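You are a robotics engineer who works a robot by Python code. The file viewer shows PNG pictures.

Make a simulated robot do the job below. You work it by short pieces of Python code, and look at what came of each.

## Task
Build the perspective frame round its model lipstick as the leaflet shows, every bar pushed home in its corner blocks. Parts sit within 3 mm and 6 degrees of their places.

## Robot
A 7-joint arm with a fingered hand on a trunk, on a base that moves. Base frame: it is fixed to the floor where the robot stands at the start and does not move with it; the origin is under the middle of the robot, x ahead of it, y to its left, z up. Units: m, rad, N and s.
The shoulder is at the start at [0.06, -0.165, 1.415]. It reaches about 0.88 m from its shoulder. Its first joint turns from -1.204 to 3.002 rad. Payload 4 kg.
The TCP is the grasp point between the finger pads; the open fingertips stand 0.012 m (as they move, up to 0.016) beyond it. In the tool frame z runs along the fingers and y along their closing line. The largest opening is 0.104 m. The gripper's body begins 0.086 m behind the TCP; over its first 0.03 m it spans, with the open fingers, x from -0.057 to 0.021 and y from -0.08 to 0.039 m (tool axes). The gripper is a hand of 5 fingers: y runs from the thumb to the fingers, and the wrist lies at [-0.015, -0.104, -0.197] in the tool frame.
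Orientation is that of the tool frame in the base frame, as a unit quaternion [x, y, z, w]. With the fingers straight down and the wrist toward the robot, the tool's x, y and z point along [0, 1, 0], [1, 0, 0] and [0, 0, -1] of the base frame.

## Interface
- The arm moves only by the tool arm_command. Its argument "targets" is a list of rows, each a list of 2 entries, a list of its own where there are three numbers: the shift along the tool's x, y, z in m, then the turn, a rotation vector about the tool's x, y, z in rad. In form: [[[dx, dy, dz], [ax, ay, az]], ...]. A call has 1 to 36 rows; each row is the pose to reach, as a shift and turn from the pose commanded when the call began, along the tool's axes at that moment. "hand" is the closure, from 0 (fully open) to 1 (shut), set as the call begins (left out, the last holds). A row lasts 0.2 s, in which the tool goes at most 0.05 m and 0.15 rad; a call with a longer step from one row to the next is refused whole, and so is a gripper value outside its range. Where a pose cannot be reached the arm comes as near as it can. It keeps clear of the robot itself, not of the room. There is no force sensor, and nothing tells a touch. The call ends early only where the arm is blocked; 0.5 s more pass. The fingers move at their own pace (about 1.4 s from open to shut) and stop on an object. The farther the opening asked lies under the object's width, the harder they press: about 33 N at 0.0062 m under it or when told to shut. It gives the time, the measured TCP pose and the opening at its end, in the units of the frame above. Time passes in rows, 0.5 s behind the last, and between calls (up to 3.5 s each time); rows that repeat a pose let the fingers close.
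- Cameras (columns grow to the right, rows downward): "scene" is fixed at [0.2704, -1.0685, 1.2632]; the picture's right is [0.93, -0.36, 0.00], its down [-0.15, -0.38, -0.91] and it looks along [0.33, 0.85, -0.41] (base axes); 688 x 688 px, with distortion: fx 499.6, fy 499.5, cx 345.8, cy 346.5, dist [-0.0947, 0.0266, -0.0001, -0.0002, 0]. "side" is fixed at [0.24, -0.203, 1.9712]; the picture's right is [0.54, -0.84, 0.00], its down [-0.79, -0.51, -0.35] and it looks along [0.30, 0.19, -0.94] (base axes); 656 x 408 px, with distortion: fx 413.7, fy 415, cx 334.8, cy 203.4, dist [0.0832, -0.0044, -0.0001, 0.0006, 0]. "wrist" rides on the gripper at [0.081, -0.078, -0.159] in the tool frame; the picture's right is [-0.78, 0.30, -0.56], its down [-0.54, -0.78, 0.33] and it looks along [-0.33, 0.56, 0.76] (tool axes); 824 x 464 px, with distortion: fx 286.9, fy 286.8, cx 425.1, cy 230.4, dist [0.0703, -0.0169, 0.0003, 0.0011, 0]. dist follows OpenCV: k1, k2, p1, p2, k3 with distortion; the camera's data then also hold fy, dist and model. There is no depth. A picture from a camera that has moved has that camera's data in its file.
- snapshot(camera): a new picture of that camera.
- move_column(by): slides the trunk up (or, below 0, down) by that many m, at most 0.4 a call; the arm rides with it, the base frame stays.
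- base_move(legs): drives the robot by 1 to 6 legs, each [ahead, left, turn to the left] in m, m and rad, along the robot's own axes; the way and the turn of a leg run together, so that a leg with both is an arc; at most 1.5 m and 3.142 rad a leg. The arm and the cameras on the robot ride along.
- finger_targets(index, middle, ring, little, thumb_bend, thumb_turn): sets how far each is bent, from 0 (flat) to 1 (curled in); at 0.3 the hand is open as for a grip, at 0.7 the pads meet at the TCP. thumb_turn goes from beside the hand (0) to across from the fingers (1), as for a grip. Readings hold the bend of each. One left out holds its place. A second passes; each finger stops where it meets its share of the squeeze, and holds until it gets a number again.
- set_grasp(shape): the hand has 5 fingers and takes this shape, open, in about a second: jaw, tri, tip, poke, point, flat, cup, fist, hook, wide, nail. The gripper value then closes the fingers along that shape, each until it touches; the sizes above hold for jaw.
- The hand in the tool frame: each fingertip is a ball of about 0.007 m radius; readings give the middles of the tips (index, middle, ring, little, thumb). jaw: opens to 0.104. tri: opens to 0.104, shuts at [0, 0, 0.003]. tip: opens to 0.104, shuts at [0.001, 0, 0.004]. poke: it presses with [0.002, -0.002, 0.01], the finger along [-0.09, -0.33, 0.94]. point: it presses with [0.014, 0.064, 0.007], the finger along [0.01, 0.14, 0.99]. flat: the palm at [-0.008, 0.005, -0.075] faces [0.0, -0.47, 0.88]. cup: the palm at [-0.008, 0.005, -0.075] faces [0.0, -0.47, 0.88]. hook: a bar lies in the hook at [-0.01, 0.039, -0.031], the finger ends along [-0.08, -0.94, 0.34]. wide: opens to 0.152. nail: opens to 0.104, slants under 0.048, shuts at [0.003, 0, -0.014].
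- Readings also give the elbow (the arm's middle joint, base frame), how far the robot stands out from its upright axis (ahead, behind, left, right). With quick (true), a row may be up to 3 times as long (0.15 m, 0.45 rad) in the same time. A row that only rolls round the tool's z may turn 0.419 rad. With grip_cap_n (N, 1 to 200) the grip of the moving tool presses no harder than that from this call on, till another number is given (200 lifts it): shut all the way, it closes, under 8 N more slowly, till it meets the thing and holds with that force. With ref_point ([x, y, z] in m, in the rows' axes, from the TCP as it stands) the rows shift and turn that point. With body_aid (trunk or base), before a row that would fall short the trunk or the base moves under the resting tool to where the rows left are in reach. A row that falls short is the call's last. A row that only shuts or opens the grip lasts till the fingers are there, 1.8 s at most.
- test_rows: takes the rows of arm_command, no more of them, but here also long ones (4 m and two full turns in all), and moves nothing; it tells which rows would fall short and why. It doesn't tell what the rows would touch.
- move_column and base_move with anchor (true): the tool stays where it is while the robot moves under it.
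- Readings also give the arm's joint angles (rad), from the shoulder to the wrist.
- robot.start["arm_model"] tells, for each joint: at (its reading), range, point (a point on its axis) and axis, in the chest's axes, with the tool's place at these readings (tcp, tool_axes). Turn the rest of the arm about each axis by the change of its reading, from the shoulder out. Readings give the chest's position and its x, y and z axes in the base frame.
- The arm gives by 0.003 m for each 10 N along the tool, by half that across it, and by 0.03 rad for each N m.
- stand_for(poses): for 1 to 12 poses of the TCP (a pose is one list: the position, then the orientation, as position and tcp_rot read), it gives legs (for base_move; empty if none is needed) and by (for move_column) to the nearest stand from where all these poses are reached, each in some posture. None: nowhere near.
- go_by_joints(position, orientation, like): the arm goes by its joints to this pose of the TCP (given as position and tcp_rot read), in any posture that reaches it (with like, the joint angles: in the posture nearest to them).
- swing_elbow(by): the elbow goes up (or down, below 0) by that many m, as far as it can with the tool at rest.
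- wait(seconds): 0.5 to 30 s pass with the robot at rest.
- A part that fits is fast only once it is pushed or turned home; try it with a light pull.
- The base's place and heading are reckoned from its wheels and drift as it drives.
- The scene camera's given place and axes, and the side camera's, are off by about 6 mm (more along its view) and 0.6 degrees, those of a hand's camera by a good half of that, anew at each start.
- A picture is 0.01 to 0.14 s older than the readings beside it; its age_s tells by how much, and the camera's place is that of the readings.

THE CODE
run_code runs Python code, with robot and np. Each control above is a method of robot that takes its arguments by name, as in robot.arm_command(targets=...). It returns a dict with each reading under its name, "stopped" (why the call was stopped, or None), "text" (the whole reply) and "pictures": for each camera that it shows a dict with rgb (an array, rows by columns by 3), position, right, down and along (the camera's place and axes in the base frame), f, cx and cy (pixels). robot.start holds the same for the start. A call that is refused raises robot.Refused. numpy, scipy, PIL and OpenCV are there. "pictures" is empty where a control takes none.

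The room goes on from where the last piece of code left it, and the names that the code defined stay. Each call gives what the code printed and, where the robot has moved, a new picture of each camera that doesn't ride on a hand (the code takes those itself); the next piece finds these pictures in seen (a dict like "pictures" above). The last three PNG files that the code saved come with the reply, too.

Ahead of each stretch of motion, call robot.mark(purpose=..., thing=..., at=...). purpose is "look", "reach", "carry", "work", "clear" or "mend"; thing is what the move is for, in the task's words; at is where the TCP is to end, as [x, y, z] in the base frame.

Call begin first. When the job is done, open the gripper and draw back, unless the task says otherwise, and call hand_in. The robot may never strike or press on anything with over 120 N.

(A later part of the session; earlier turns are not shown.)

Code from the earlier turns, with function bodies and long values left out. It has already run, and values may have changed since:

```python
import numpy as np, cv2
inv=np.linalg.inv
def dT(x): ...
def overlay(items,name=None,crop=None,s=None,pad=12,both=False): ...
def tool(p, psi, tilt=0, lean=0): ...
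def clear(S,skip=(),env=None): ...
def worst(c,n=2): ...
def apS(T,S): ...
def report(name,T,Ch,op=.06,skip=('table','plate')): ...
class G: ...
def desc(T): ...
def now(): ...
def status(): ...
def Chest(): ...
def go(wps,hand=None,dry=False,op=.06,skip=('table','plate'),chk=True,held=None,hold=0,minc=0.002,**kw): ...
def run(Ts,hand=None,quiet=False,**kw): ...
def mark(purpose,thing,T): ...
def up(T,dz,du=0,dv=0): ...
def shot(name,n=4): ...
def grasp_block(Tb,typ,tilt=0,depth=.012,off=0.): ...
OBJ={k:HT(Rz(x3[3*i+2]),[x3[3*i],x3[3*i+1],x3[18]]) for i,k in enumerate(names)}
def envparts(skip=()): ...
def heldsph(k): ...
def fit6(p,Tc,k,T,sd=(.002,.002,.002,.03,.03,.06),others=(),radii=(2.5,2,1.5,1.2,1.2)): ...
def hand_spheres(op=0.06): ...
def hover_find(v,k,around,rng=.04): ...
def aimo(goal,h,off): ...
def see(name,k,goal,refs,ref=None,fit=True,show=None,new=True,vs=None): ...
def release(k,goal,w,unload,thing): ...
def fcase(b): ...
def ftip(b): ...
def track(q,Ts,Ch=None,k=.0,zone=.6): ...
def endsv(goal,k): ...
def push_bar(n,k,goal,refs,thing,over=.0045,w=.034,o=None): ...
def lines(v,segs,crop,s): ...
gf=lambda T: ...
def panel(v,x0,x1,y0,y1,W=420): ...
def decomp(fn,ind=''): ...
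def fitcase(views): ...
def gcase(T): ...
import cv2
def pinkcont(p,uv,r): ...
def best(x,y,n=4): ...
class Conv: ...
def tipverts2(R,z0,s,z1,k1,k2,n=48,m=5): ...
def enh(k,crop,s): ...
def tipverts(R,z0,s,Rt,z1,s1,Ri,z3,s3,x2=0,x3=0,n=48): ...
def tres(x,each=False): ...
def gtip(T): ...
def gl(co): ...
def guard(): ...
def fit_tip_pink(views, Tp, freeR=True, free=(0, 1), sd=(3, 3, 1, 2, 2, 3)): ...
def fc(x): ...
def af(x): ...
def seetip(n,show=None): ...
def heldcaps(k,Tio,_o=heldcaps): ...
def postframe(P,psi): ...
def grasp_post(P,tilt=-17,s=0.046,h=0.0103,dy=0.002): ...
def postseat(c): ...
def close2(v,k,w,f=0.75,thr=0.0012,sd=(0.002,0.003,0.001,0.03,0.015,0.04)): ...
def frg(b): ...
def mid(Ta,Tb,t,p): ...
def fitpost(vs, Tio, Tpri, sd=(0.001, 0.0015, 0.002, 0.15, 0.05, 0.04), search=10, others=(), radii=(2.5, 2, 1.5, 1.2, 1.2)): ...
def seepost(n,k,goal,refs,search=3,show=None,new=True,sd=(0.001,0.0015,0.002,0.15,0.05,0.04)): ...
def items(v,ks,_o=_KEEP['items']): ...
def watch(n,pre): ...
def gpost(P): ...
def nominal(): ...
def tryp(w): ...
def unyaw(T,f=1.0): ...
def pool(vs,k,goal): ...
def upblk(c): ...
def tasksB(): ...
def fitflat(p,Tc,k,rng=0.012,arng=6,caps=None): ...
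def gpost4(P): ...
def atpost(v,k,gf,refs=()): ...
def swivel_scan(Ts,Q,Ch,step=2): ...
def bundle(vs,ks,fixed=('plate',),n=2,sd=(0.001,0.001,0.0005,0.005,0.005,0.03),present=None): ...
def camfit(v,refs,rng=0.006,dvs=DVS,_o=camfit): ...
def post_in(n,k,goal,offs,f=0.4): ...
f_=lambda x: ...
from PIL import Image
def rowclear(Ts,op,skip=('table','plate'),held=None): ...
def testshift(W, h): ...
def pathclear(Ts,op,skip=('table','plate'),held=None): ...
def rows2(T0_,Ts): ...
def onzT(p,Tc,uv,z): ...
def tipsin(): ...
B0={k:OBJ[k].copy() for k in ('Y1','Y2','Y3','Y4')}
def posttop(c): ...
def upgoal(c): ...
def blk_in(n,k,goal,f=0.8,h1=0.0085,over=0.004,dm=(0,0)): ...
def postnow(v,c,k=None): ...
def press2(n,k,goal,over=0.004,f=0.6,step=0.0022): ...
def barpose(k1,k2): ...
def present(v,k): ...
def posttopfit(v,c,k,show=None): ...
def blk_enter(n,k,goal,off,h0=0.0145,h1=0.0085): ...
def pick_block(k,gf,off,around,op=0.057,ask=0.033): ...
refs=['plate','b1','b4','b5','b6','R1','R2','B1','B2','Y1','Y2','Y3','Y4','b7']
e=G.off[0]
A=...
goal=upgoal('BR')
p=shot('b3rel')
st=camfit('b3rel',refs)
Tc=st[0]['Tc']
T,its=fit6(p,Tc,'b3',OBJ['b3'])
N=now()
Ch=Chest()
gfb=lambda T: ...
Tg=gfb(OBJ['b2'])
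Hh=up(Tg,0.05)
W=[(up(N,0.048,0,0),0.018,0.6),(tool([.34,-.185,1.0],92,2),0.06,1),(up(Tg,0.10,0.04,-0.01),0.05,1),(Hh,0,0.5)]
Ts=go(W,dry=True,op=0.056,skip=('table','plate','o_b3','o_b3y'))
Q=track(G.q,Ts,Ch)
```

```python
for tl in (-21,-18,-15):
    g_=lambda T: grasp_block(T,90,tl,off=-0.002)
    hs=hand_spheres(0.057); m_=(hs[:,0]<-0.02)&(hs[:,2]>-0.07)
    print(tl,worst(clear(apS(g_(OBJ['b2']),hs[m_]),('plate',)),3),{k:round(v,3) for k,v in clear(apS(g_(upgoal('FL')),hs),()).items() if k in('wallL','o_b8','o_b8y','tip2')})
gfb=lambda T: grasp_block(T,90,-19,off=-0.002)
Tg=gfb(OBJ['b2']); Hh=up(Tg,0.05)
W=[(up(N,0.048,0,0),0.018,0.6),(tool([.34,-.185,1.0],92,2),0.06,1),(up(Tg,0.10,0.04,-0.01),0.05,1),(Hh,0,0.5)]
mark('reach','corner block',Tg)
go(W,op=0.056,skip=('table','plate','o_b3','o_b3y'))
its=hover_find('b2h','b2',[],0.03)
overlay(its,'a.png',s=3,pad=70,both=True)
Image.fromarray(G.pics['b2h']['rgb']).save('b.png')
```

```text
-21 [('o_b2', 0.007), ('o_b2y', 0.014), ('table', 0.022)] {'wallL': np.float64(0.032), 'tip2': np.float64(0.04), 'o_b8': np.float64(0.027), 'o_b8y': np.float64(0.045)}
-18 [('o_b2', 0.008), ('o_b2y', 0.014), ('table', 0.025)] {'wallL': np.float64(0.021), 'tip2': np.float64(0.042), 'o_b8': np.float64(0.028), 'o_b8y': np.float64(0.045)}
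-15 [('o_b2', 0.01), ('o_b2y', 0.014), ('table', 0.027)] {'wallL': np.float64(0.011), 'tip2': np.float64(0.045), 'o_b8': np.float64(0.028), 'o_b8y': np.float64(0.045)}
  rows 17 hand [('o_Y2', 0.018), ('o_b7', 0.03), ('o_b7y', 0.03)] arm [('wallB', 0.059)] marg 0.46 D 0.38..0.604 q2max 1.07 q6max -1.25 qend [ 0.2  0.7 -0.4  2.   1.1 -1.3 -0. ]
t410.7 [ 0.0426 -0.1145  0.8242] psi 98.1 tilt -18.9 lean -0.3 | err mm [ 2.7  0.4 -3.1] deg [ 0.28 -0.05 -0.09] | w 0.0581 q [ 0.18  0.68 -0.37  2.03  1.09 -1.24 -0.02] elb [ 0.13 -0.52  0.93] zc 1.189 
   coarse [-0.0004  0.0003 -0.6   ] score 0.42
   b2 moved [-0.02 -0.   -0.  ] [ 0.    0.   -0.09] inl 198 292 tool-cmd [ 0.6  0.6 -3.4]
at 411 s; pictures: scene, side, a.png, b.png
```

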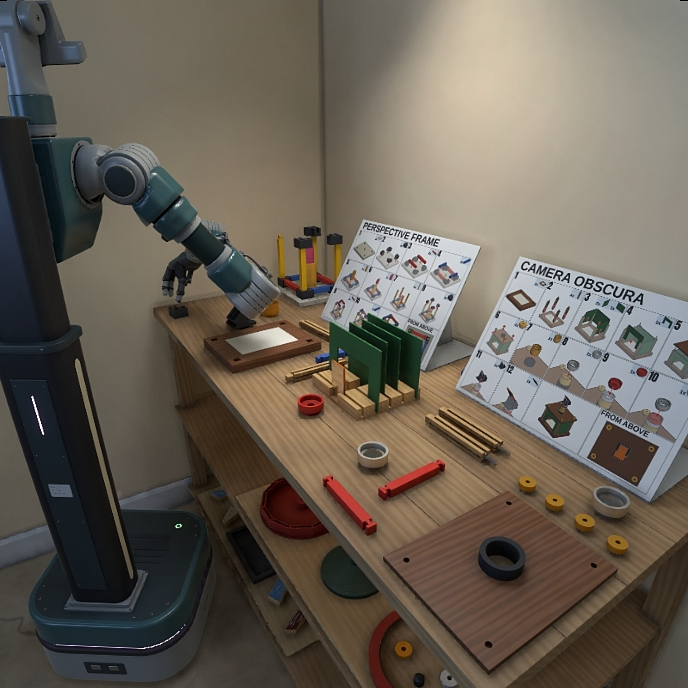

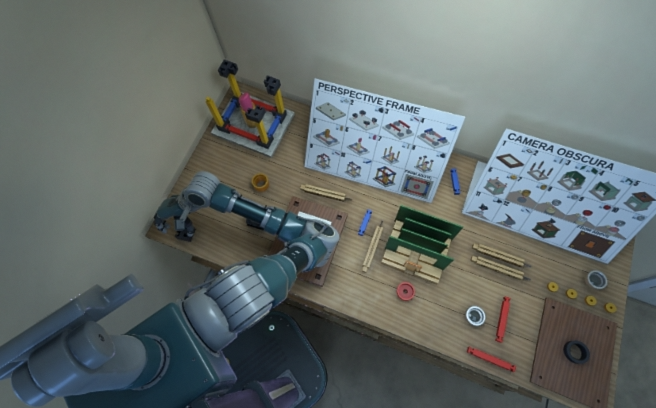

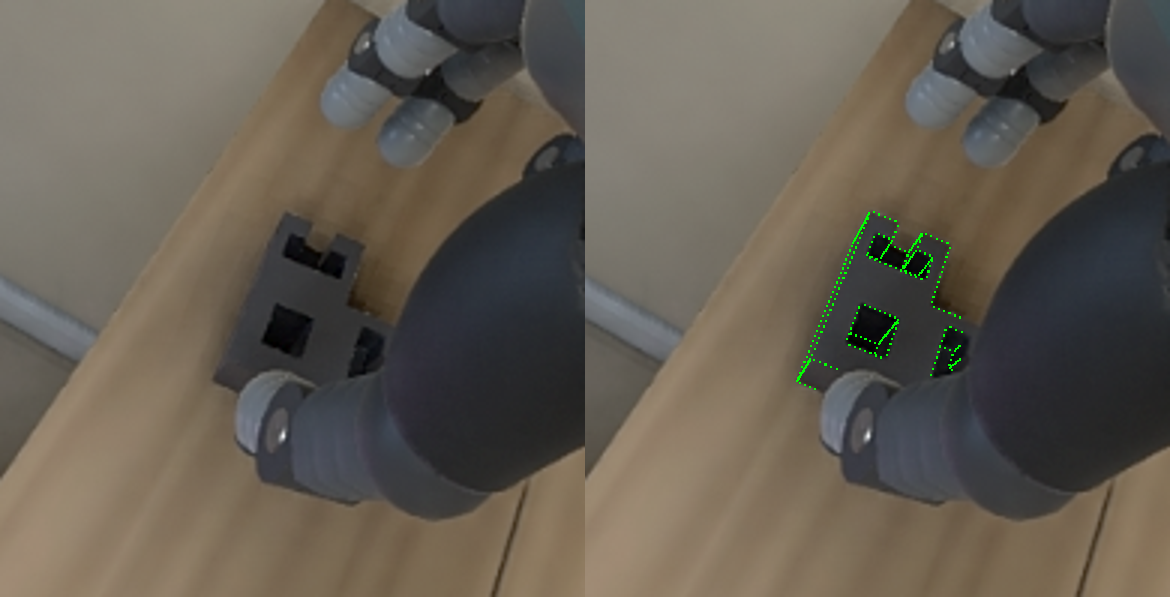

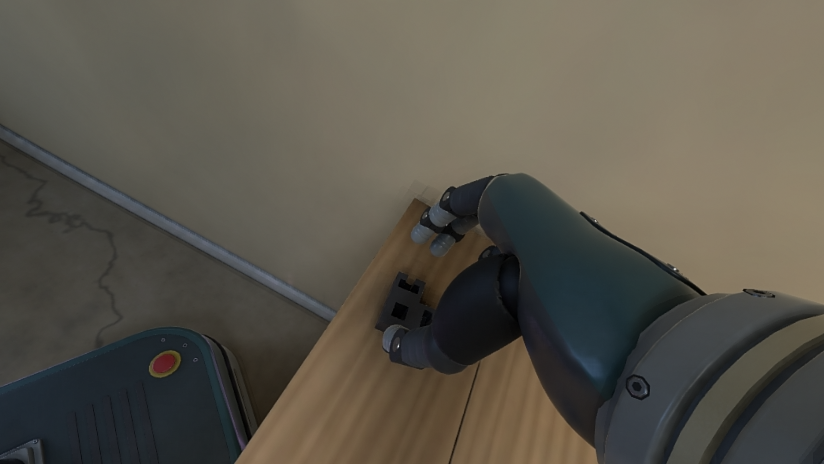

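```python
ok=pick_block('b2',gfb,[-1.2,0.3,-1.8],[])
goal=upgoal('FL'); print(desc(goal@inv(G.Tio)))
N=now(); Ch=Chest(); hs_=heldsph('b2'); sk=('table','plate','o_b2','o_b2y')
Tp=up(goal,0.021)@inv(G.Tio)
W=[(up(N,0.06,0.02,0.0),0.05,0.8),(tool([.22,-.10,.93],50,-19),0.06,1),(tool([.35,-.075,.99],8,-19),0.04,1),(up(Tp,0.014),0.012,0.6),(Tp,0,0.3)]
Ts=go(W,dry=True,op=0.04,held=hs_,skip=sk); rowclear(Ts,0.04,sk,hs_)
Q=track(G.q,Ts,Ch); swivel_scan(Ts[::2],Q[::2],Ch)
```

```text
rows 5 hand [('wallL', 0.071), ('holder', 0.095), ('cup', 0.152)] arm [('wood', 0.067)] marg 0.50 D 0.39..0.406 q2max 0.68 q6max -1.15 qend [ 0.1  0.7 -0.4  1.9  1.1 -1.2 -0.1]
t411.9 [ 0.045  -0.1164  0.7775] psi 98.1 tilt -18.9 lean -0.3 | err mm [ 3.9 -1.3 -1.6] deg [ 0.28 -0.05 -0.01] | w 0.0581 q [ 0.13  0.66 -0.39  1.93  1.07 -1.14 -0.11] elb [ 0.11 -0.53  0.92] zc 1.189 
  moved [-2.62  0.9  -0.  ] [0.   0.   0.05] 198/273 tool-cmd [-1.2   0.3  -1.22] to go (tool) [2.2 1.3 1.4] [ 0.2  0.1 -0. ]
  inhand ['b2c'] d mm [-1.3 -0.7 -0.8] deg [-0.2  0.1  0.8] sd [0.26 0.31 0.56] [0.49 0.32 0.28] 203 179 0.194
t413.8 [ 0.0417 -0.1148  0.7775] psi 98.1 tilt -18.9 lean -0.3 | err mm [ 2.6 -0.3 -1.2] deg [ 0.45 -0.14 -0.1 ] | w 0.0322 q [ 0.13  0.66 -0.4   1.94  1.06 -1.14 -0.11] elb [ 0.11 -0.53  0.92] zc 1.189 
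t414.7 [ 0.0417 -0.1147  0.7776] psi 98.1 tilt -18.9 lean -0.3 | err mm [ 2.6 -0.2 -1.1] deg [ 0.45 -0.14 -0.1 ] | w 0.0370 q [ 0.13  0.66 -0.4   1.94  1.06 -1.14 -0.11] elb [ 0.11 -0.53  0.92] zc 1.189 
  inhand ['b2f'] d mm [-1.3 -0.9 -0.6] deg [-0.   0.7 -0.2] sd [0.25 0.29 0.54] [0.43 0.29 0.25] 212 184 0.184
[[-12.0, 34.6, -9.1], [5.8, 33.7, -14.6], [-2.0, -17.9, -10.9]]
[ 0.4217 -0.0578  0.95  ] psi -1.9 tilt -18.3 lean 0.1
  rows 18 hand [('o_Y4', 0.004), ('wallL', 0.021), ('o_b8', 0.038)] arm [('wood', 0.07)] marg 0.36 D 0.38..0.521 q2max 0.76 q6max -1.18 qend [ 0.8  0.6 -0.3  1.4  0.3 -1.6  1.2]
  test: every row is in reach
fingertips at the last pose, as now bent (base frame): [[0.665, 0.542, 0.971], [0.668, 0.525, 0.965], [0.643, 0.484, 1.024], [0.644, 0.472, 1.024], [0.615, 0.523, 0.969]]
    16 [ 0.4053 -0.0617  0.9861] psi 0.4 tilt -18.5 lean 0.1 [('o_Y4', 0.019)]
    17 [ 0.4211 -0.0579  0.981 ] psi -1.8 tilt -18.3 lean 0.1 [('o_Y4', 0.014)]
    18 [ 0.4217 -0.0578  0.971 ] psi -1.9 tilt -18.3 lean 0.1 [('o_Y4', 0.004)]
   [ 0.04 -0.11  0.79] pred [ 0.12 -0.52  0.92] worst 0.027 wood [ 0.03 -0.49  0.87]
   [ 0.13 -0.11  0.88] pred [ 0.15 -0.53  0.95] worst 0.032 wood [ 0.04 -0.44  0.87]
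   [ 0.24 -0.1   0.94] pred [ 0.17 -0.5   0.96] worst 0.056 wood [ 0.09 -0.42  0.9 ]
   [ 0.33 -0.08  0.98] pred [ 0.19 -0.44  0.98] worst 0.062 holder [ 0.13 -0.37  0.94]
   [ 0.42 -0.06  0.98] pred [ 0.2  -0.39  1.01] worst 0.082 wallL [ 0.11 -0.28  0.97]
at 415 s; pictures: scene, side, b.png, a.png
```

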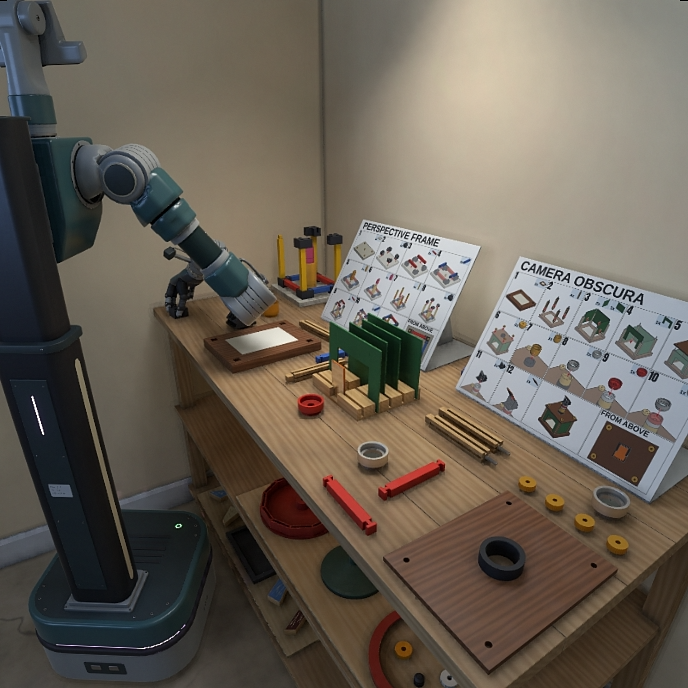

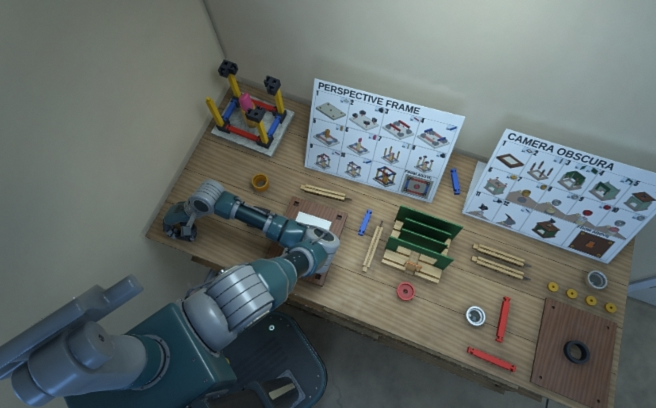

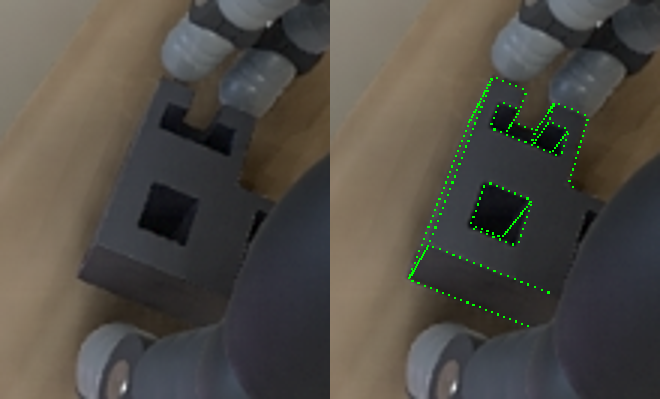

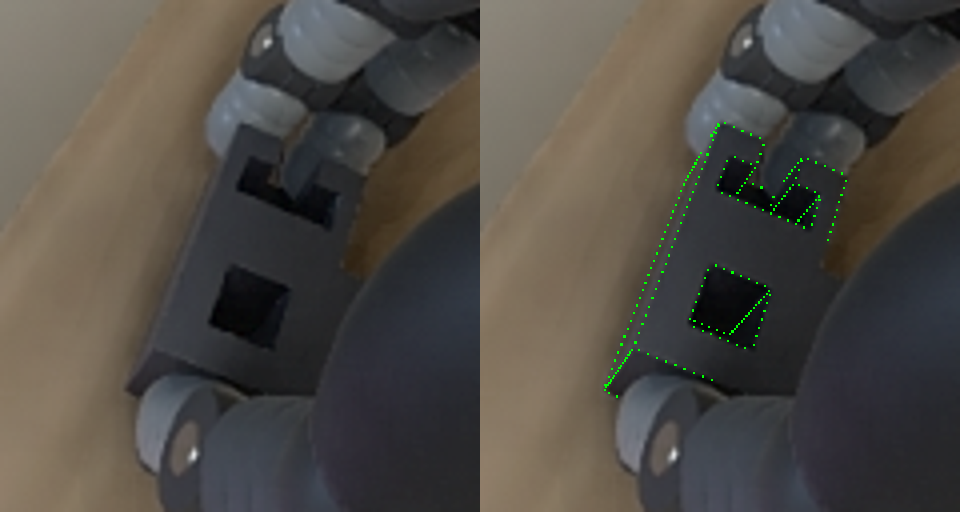

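```python
mark('carry','corner block',goal@inv(G.Tio))
go(W,op=0.04,held=hs_,skip=sk)
refs=['plate','b1','b4','b5','b6','R1','R2','B1','B2','Y1','Y2','Y3','Y4','b7','b8','b3']
G.Tpri=G.Tio.copy(); G.ref=(0,0,-0.026); G.sd=(0.002,0.003,0.002,0.04,0.04,0.05)
G.crop=(250,60,650,424); G.cs=2.2
st=see('b2a','b2',goal,refs,show='a.png'); print(G.info['inl'],G.info['N'],tipsin())
Image.fromarray(G.pics['b2a']['rgb']).save('b.png')
```

```text
rows 18 hand [('o_Y4', 0.004), ('wallL', 0.021), ('o_b8', 0.038)] arm [('wood', 0.07)] marg 0.36 D 0.38..0.521 q2max 0.76 q6max -1.18 qend [ 0.8  0.6 -0.3  1.4  0.3 -1.6  1.2]
t418.8 [ 0.423  -0.0582  0.9699] psi -1.7 tilt -18.3 lean 0.1 | err mm [ 1.3 -0.4 -1.1] deg [0.04 0.06 0.18] | w 0.0368 q [ 0.78  0.61 -0.24  1.45  0.23 -1.56  1.16] elb [ 0.19 -0.38  1.  ] zc 1.190 
  b2a part-goal [ 2.01 -1.28 17.65] [ 0.61  0.24 -0.23] | tool-cmd [ 2.08 -1.44 -3.4 ] | inhand [-0.1  0.  -0. ] [-0.2  0.6  0.4] 180/230
1186 1625 [[-10.8, 34.1, -9.9], [5.6, 33.8, -14.6], [-1.8, -17.9, -10.9]]
at 419 s; pictures: scene, side, a.png, b.png
```

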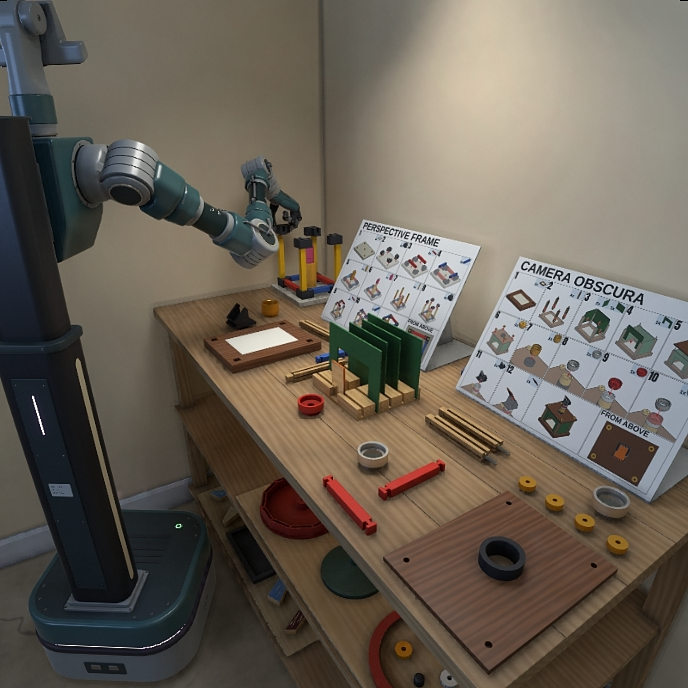

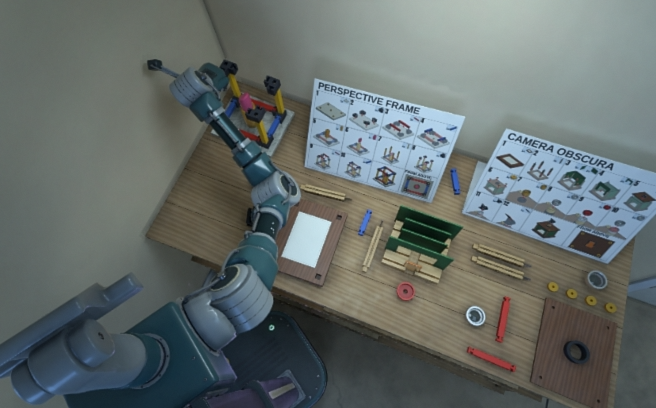

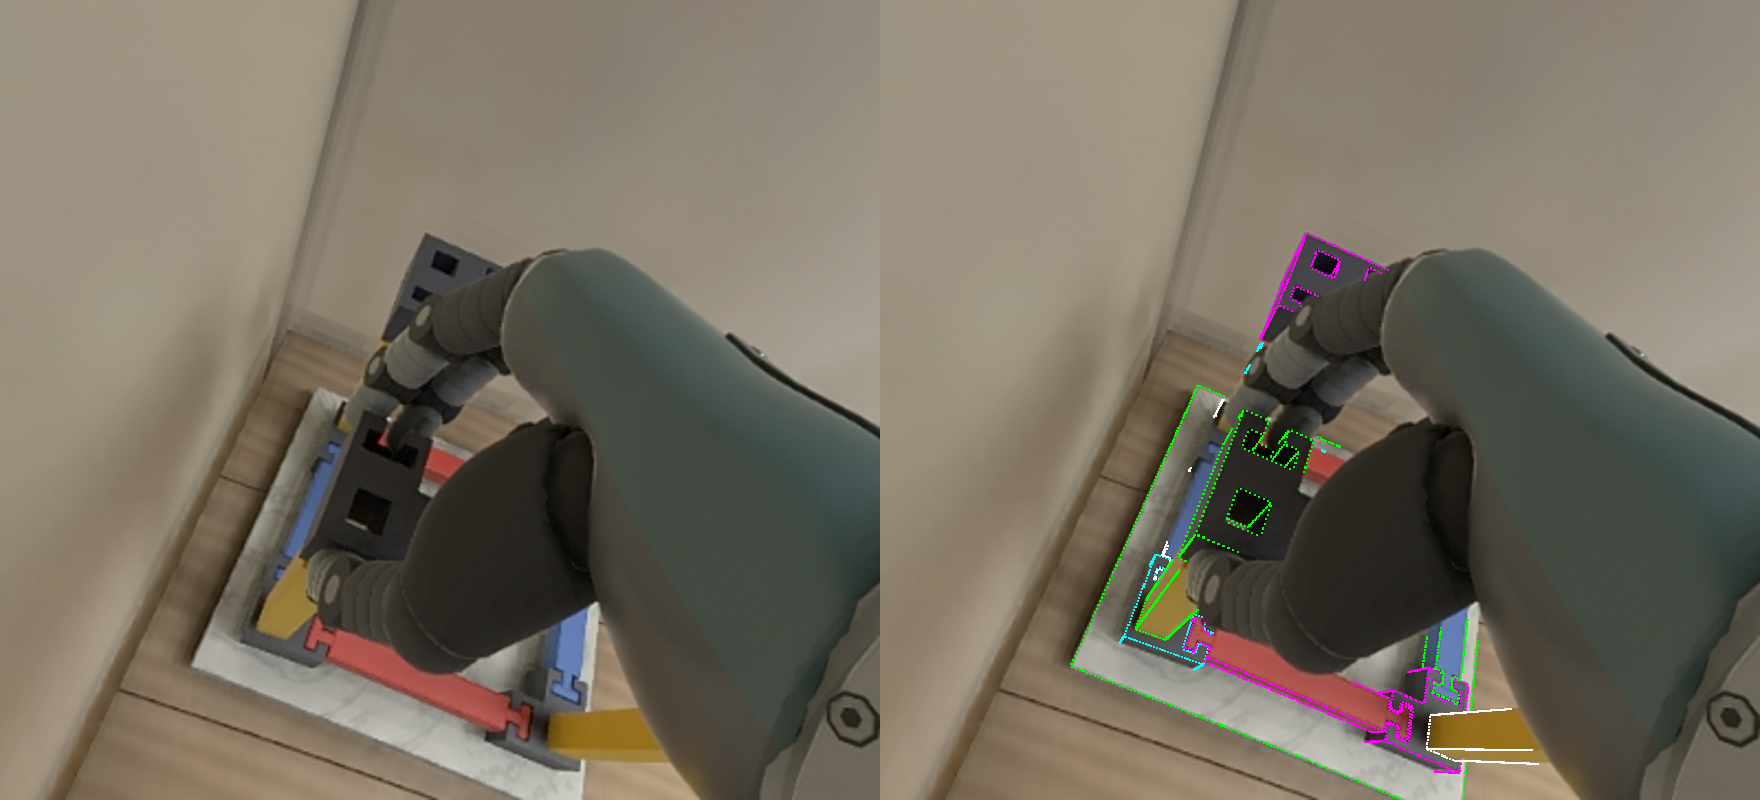

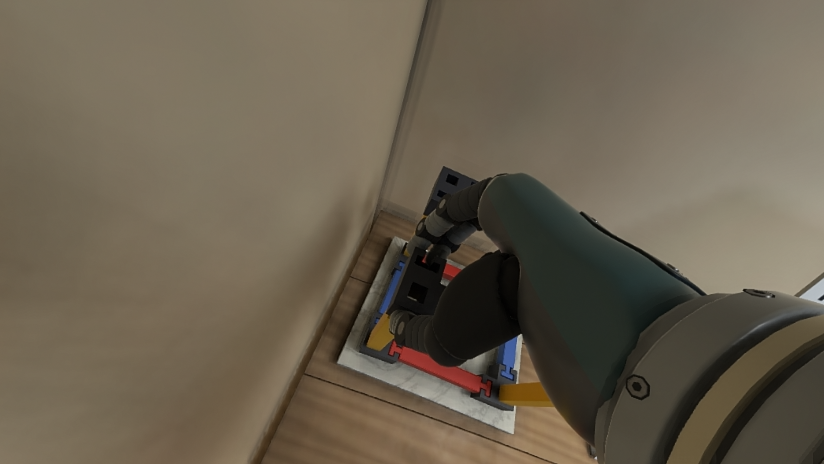

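```python
mark('work','corner block',goal@inv(G.Tio))
A=aimo(goal,0.0142,[1.9,-1.3,-3.2])
run([up(A,0.0025),up(A,0.001),A,A],quiet=True)
st=see('b2b','b2',goal,refs,vs=['b2a'],show='a.png'); status()
def go_in(n,k,goal,over=0.0045):
    e=G.off[0]
    if abs(e[:2]).max()>1.0: print('off centre'); return False
    A=up(now(),0,-0.3*e[0]/1000,-0.3*e[1]/1000); dd=e[2]/1000-0.0088
    run([up(A,-dd*x) for x in (0.15,0.35,0.6,0.8,1)],quiet=True)
    see(n+'l',k,goal,refs,show='a.png'); status()
    if G.off[0][2]>10.7: print('not entered'); return False
    press2(n+'p',k,goal,over=over); return True
ok=go_in('b2','b2',goal)
```

```text
b2b part-goal [-0.53  0.54 15.49] [ 0.33 -0.32 -0.24] | tool-cmd [ 1.29 -0.91 -1.89] | inhand [-0.  -0.  -0.1] [-0.2  0.6  0.4] 364/460
t420.1 [ 0.4227 -0.0568  0.9662] psi -1.7 tilt -18.0 lean -0.3 | err mm [ 2.8 -0.3 -1.1] deg [ 0.35 -0.08 -0.03] | w 0.0368 q [ 0.78  0.61 -0.25  1.45  0.22 -1.56  1.16] elb [ 0.19 -0.39  1.  ] zc 1.190 
  b2l part-goal [-0.6   0.8  12.03] [-1.44  0.96 -0.53] | tool-cmd [ 1.65 -0.35  0.29] | inhand [ 0.5 -0.2 -0.7] [ 0.8 -1.3  1.1] 170/234
t421.4 [ 0.4224 -0.0577  0.964 ] psi -1.7 tilt -18.0 lean -0.3 | err mm [ 2.4 -1.2  3.4] deg [ 0.35 -0.08 -0.03] | w 0.0368 q [ 0.77  0.6  -0.25  1.44  0.22 -1.55  1.16] elb [ 0.18 -0.39  1.  ] zc 1.190 
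not entered
at 421 s; pictures: scene, side, a.png
```

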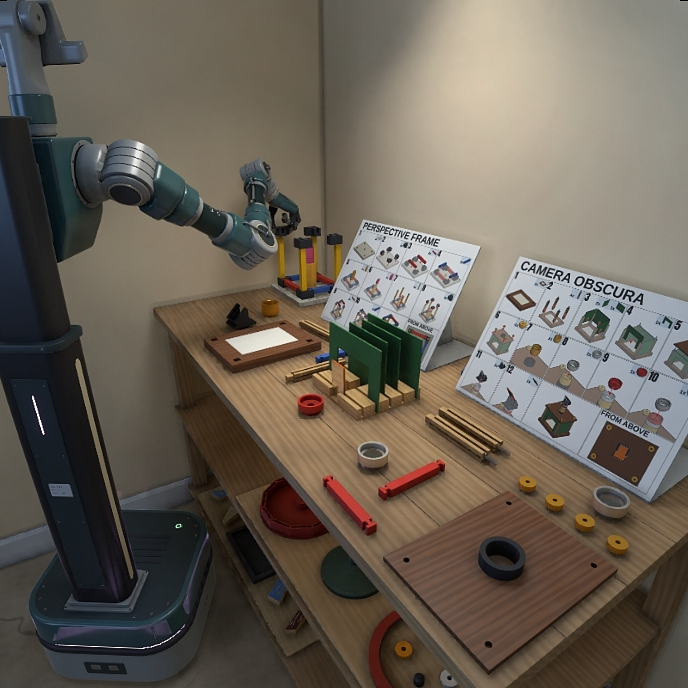

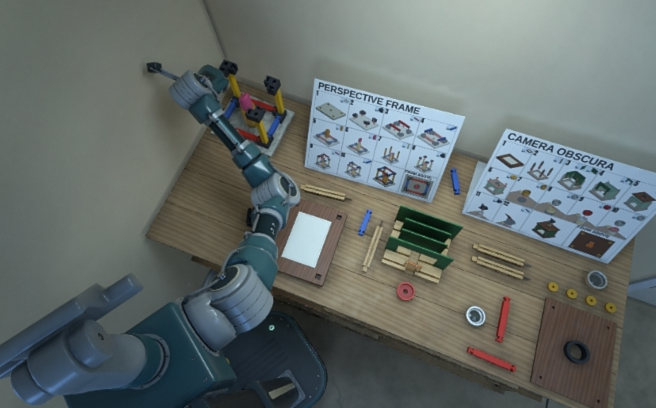

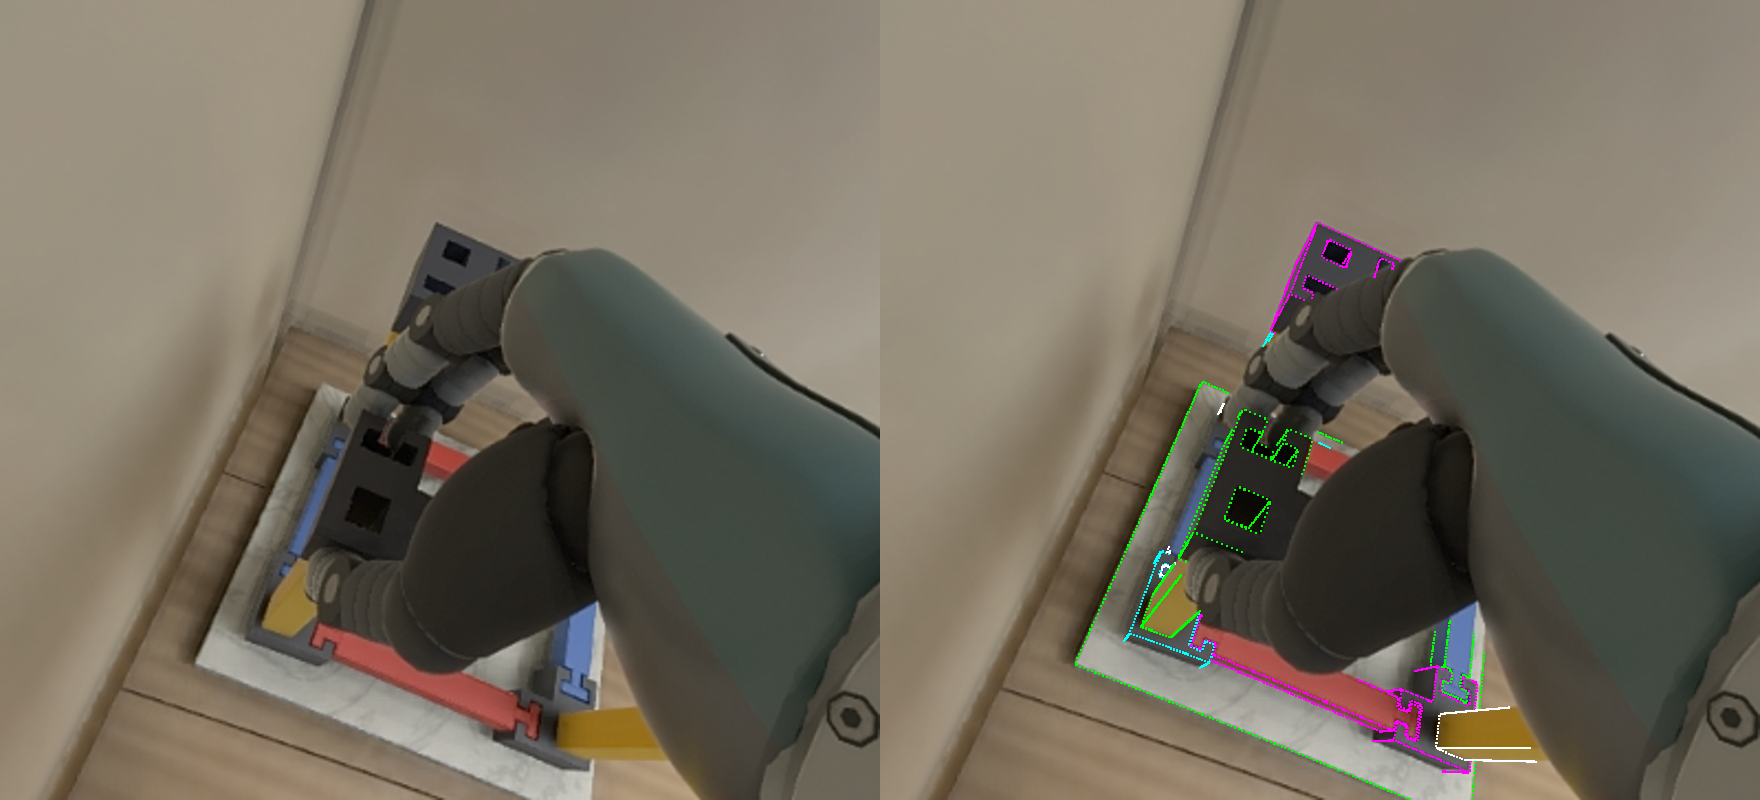

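```python
ims=[]
for v in ('b2a','b2b','b2l'):
    a=G.pics[v]['rgb'][270:360,365:445].astype(float)
    a=np.clip(255*(a/140)**0.7,0,255).astype(np.uint8)
    ims.append(cv2.resize(a,None,fx=7,fy=7,interpolation=cv2.INTER_CUBIC))
Image.fromarray(np.hstack(ims)).save('a.png')
print(tipsin())
for v in ('b2a','b2b','b2l'):
    st=camfit(v,[r for r in refs if r!='Y4']); print(v,np.round(G.info['sd'],5) if 'sd' in G.info else '')
posttopfit('b2l','FL','b2');
```

```text
[[-10.7, 34.3, -9.9], [5.6, 34.2, -15.2], [-1.4, -17.7, -12.3]]
b2a [0.0002 0.0001 0.0001 0.0005 0.0009 0.0005]
b2b [0.0002 0.0001 0.0001 0.0005 0.0011 0.0005]
b2l [0.0002 0.0001 0.0001 0.0005 0.0011 0.0005]
  post FL top moved [-1.07 -0.25  0.  ] sd deg [0.15 0.29 0.57] 153 183
at 421 s; pictures: a.png
```

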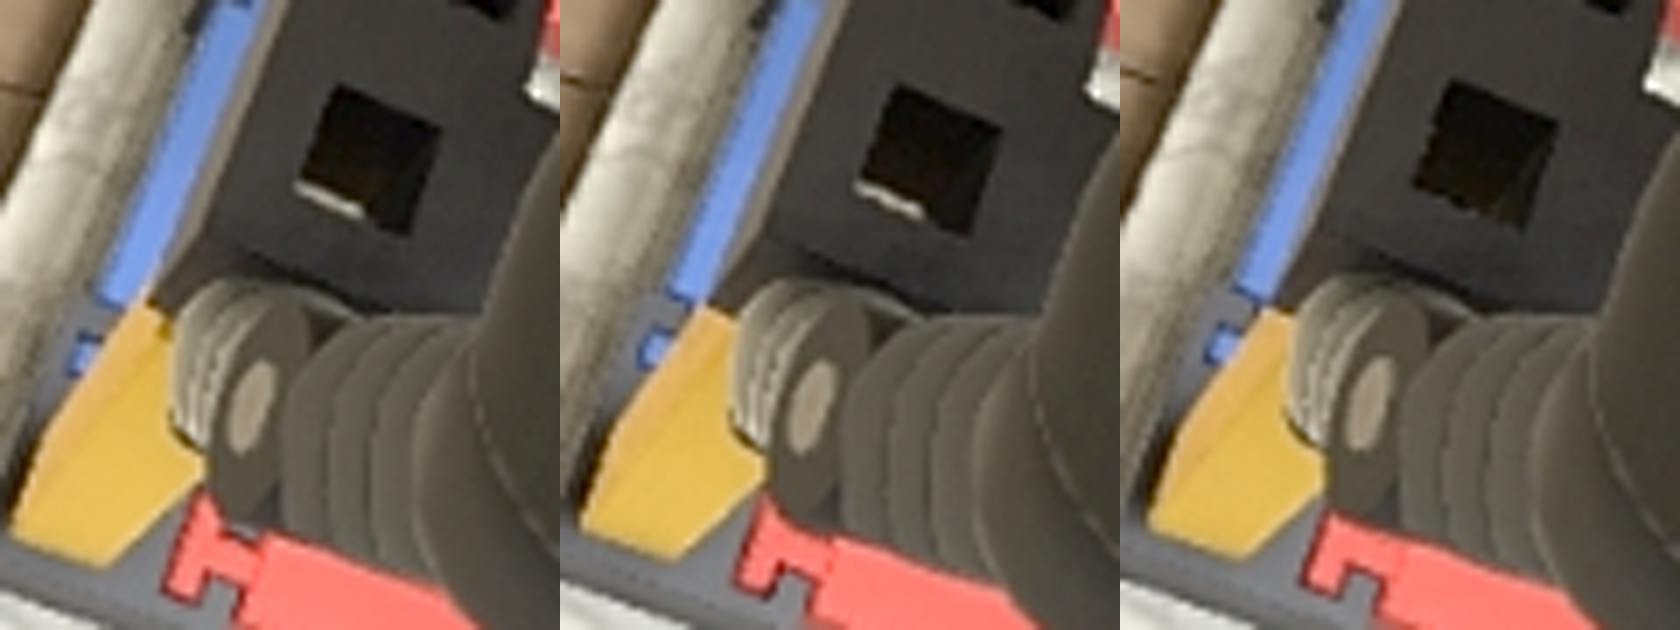

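```python
mark('mend','corner block',goal@inv(G.Tio))
goal=up(goal,0,-0.0003,-0.0004)
A=up(now(),0.0042,0.0001,-0.0012)
run([up(now(),0.0035),up(A,0.0008),A,A],quiet=True)
G.sd=(0.002,0.003,0.002,0.04,0.04,0.05)
st=see('b2m','b2',goal,refs,show='a.png'); status(); posttopfit('b2m','FL','b2');
```

```text
b2m part-goal [-1.51  0.19 14.39] [ 0.44  0.56 -0.51] | tool-cmd [ 0.11 -0.53 -0.97] | inhand [ 0.2 -0.1 -0.3] [0.5 0.7 1. ] 184/230
t422.4 [ 0.4216 -0.0568  0.9663] psi -1.7 tilt -18.0 lean -0.3 | err mm [1.5 1.  1.5] deg [ 0.35 -0.08 -0.03] | w 0.0368 q [ 0.77  0.61 -0.25  1.46  0.22 -1.56  1.16] elb [ 0.19 -0.39  1.  ] zc 1.190 
  post FL top moved [-1.36  0.02 -0.  ] sd deg [0.13 0.29 0.55] 156 179
at 422 s; pictures: scene, side, a.png
```

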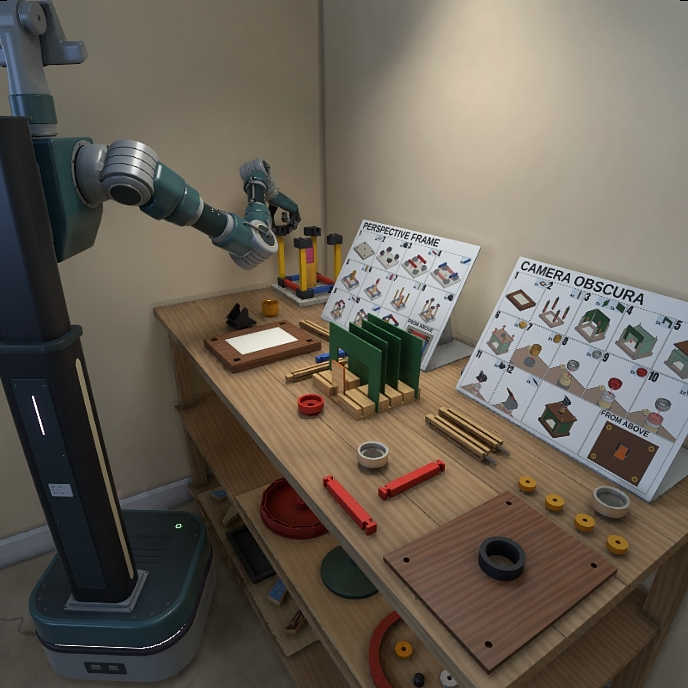

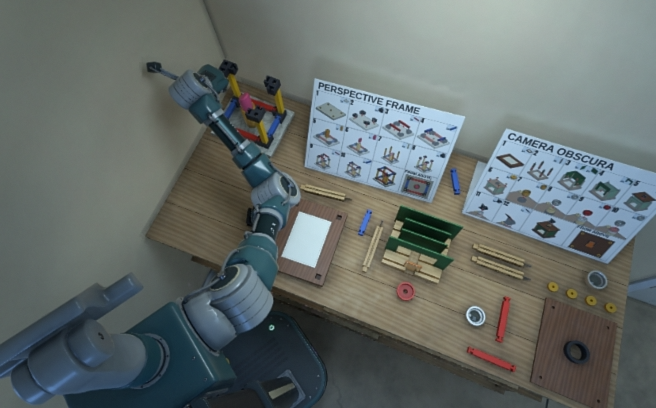

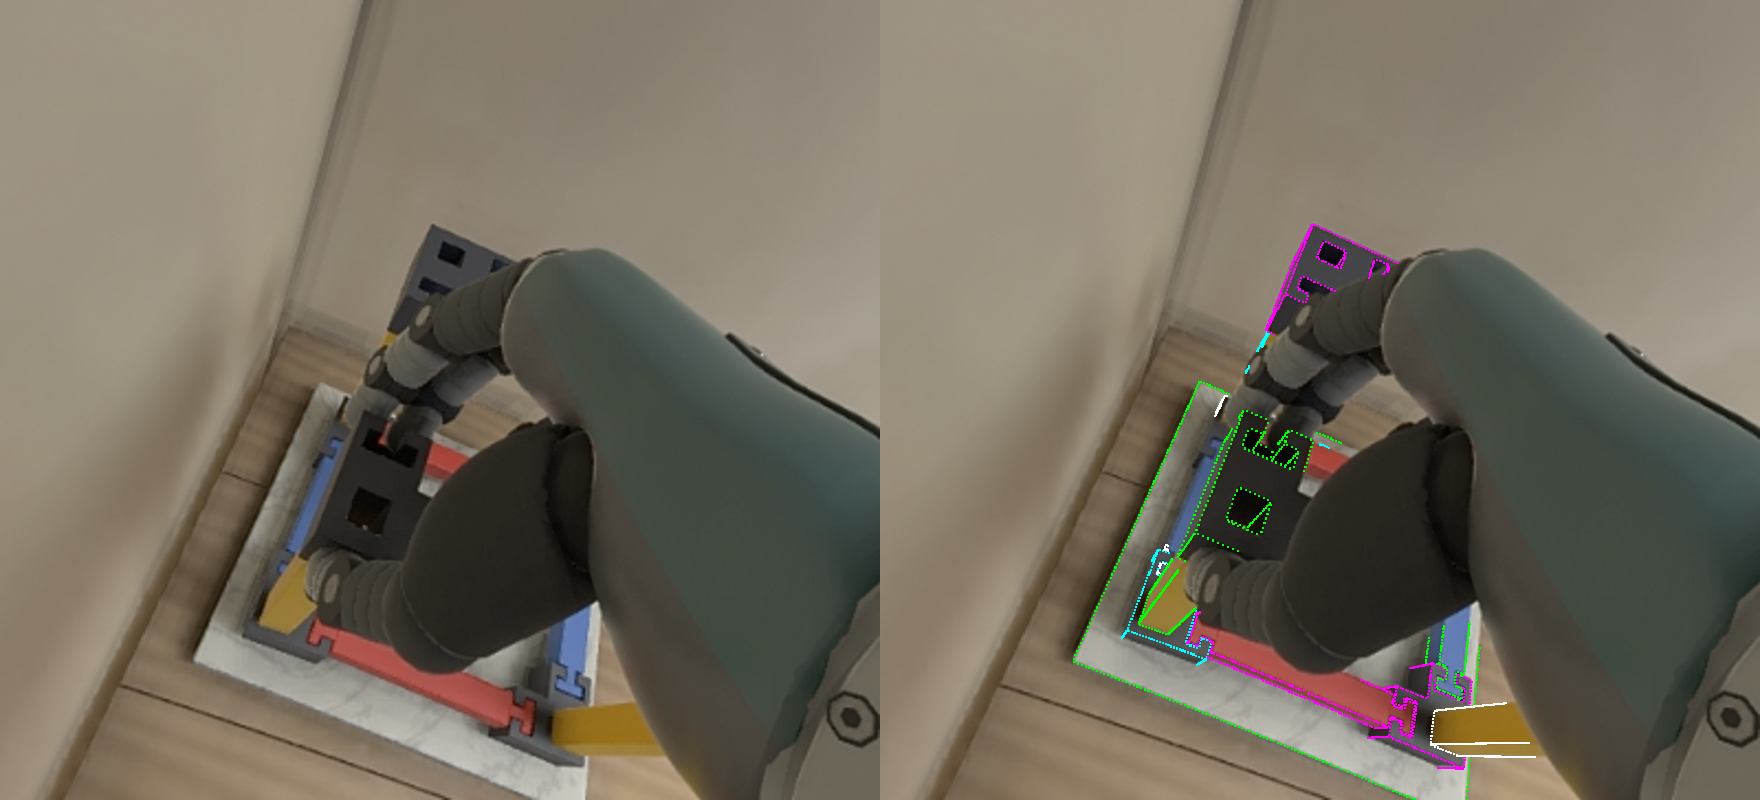

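```python
mark('work','corner block',goal@inv(G.Tio))
A=up(now(),0,0.0004,-0.0004); dd=0.0144-0.0092
run([up(A,-dd*x) for x in (0.1,0.3,0.55,0.8,1)],quiet=True)
see('b2n','b2',goal,refs,show='a.png'); status()
if G.off[0][2]<10.7: press2('b2p','b2',goal,over=0.0045,f=0.4)
```

```text
b2n part-goal [-0.74 -0.84 11.84] [ 0.15  0.32 -0.59] | tool-cmd [ 0.29 -1.1   1.69] | inhand [ 0.2  0.  -0.4] [0.4 0.3 1. ] 189/232
t423.4 [ 0.4219 -0.0594  0.9638] psi -1.7 tilt -18.0 lean -0.3 | err mm [ 1.4 -1.2  4.2] deg [ 0.35 -0.08 -0.03] | w 0.0368 q [ 0.77  0.61 -0.24  1.46  0.22 -1.55  1.16] elb [ 0.19 -0.39  1.  ] zc 1.190
at 423 s; pictures: scene, side, a.png
```

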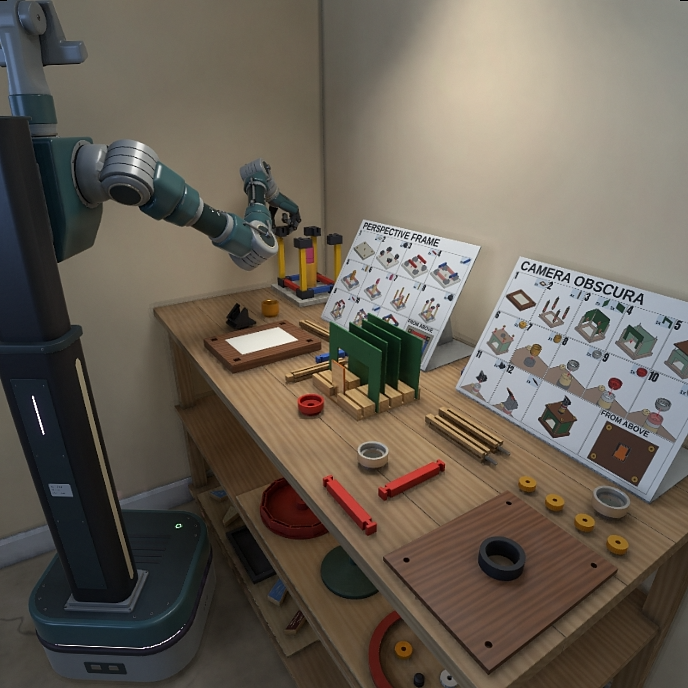

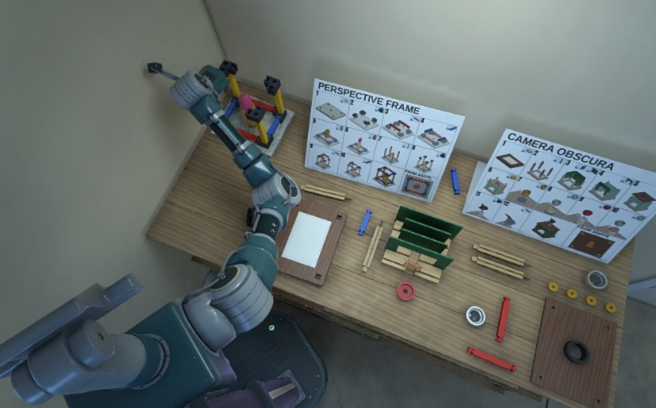

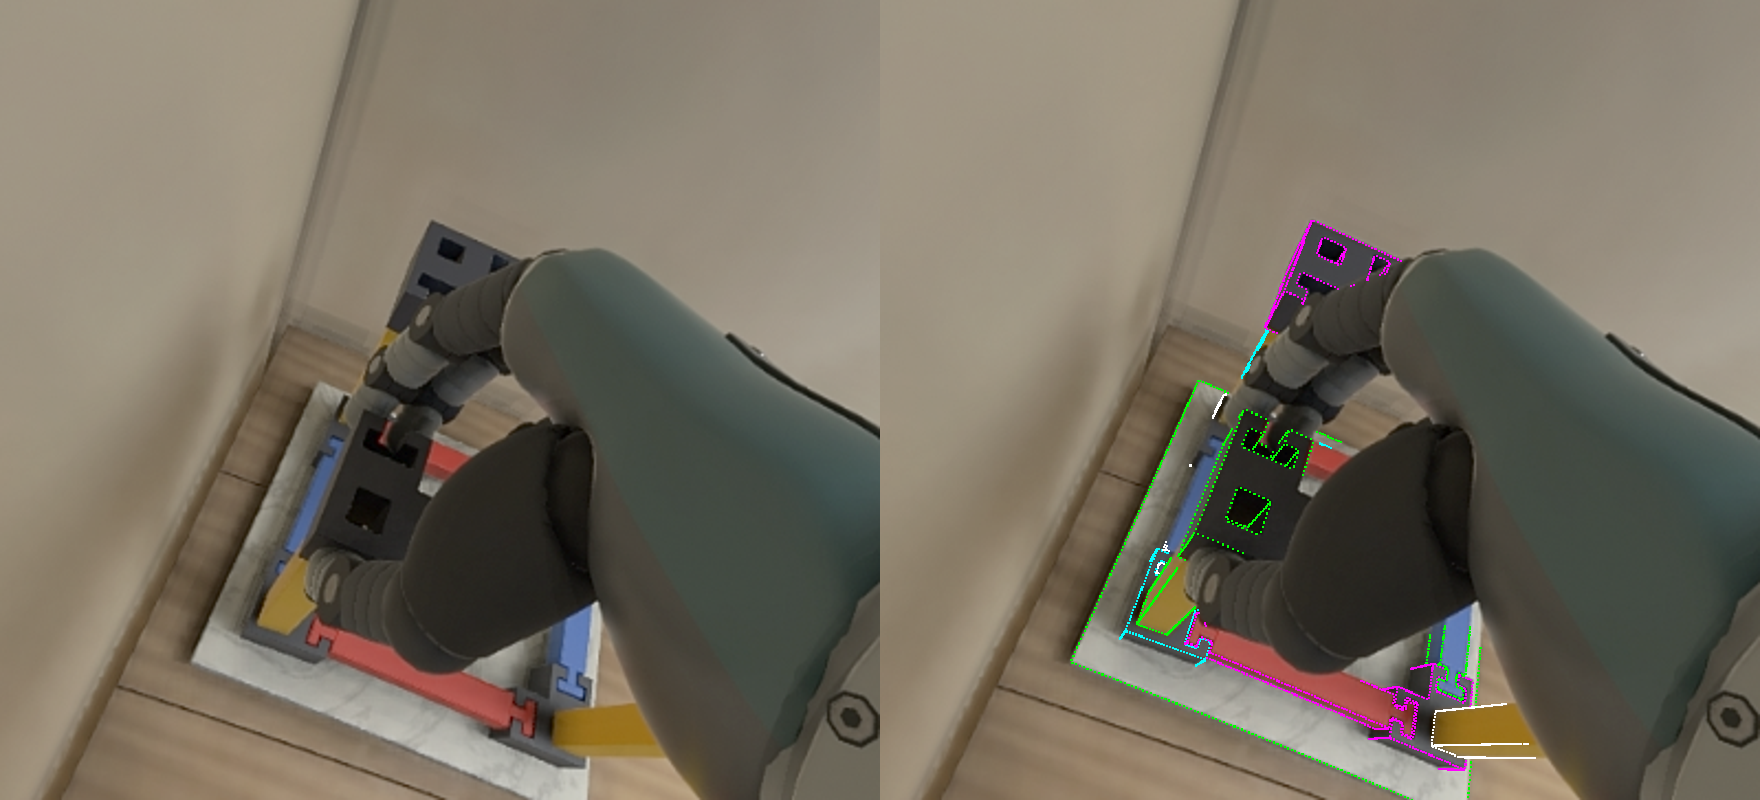

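```python
mark('mend','corner block',goal@inv(G.Tio))
goal=up(goal,0,0.0001,0.0002)
N=now()
R_=[up(N,0.0016),up(N,0.0017,0.0004,0.0006),up(N,0.0017,0.0008,0.0012),up(N,0.0015,0.0009,0.0016),up(N,0.0005,0.0009,0.0014),up(N,-0.0005,0.0008,0.0012)]
run(R_,quiet=True)
see('b2o','b2',goal,refs,show='a.png'); status()
if G.off[0][2]<10.7:
    mark('work','corner block',goal@inv(G.Tio)); press2('b2p','b2',goal,over=0.0045,f=0.4)
```

```text
b2o part-goal [ 0.21 -0.58 11.95] [-0.08  0.54 -0.6 ] | tool-cmd [ 0.67 -1.82  2.07] | inhand [ 0.3 -0.  -0.5] [0.4 0.1 1.1] 190/232
t424.7 [ 0.4221 -0.0566  0.9634] psi -1.7 tilt -17.9 lean -0.4 | err mm [0.8 0.4 4.3] deg [ 0.17 -0.22 -0.05] | w 0.0368 q [ 0.77  0.61 -0.24  1.45  0.22 -1.55  1.16] elb [ 0.19 -0.39  1.  ] zc 1.190
at 425 s; pictures: scene, side, a.png
```

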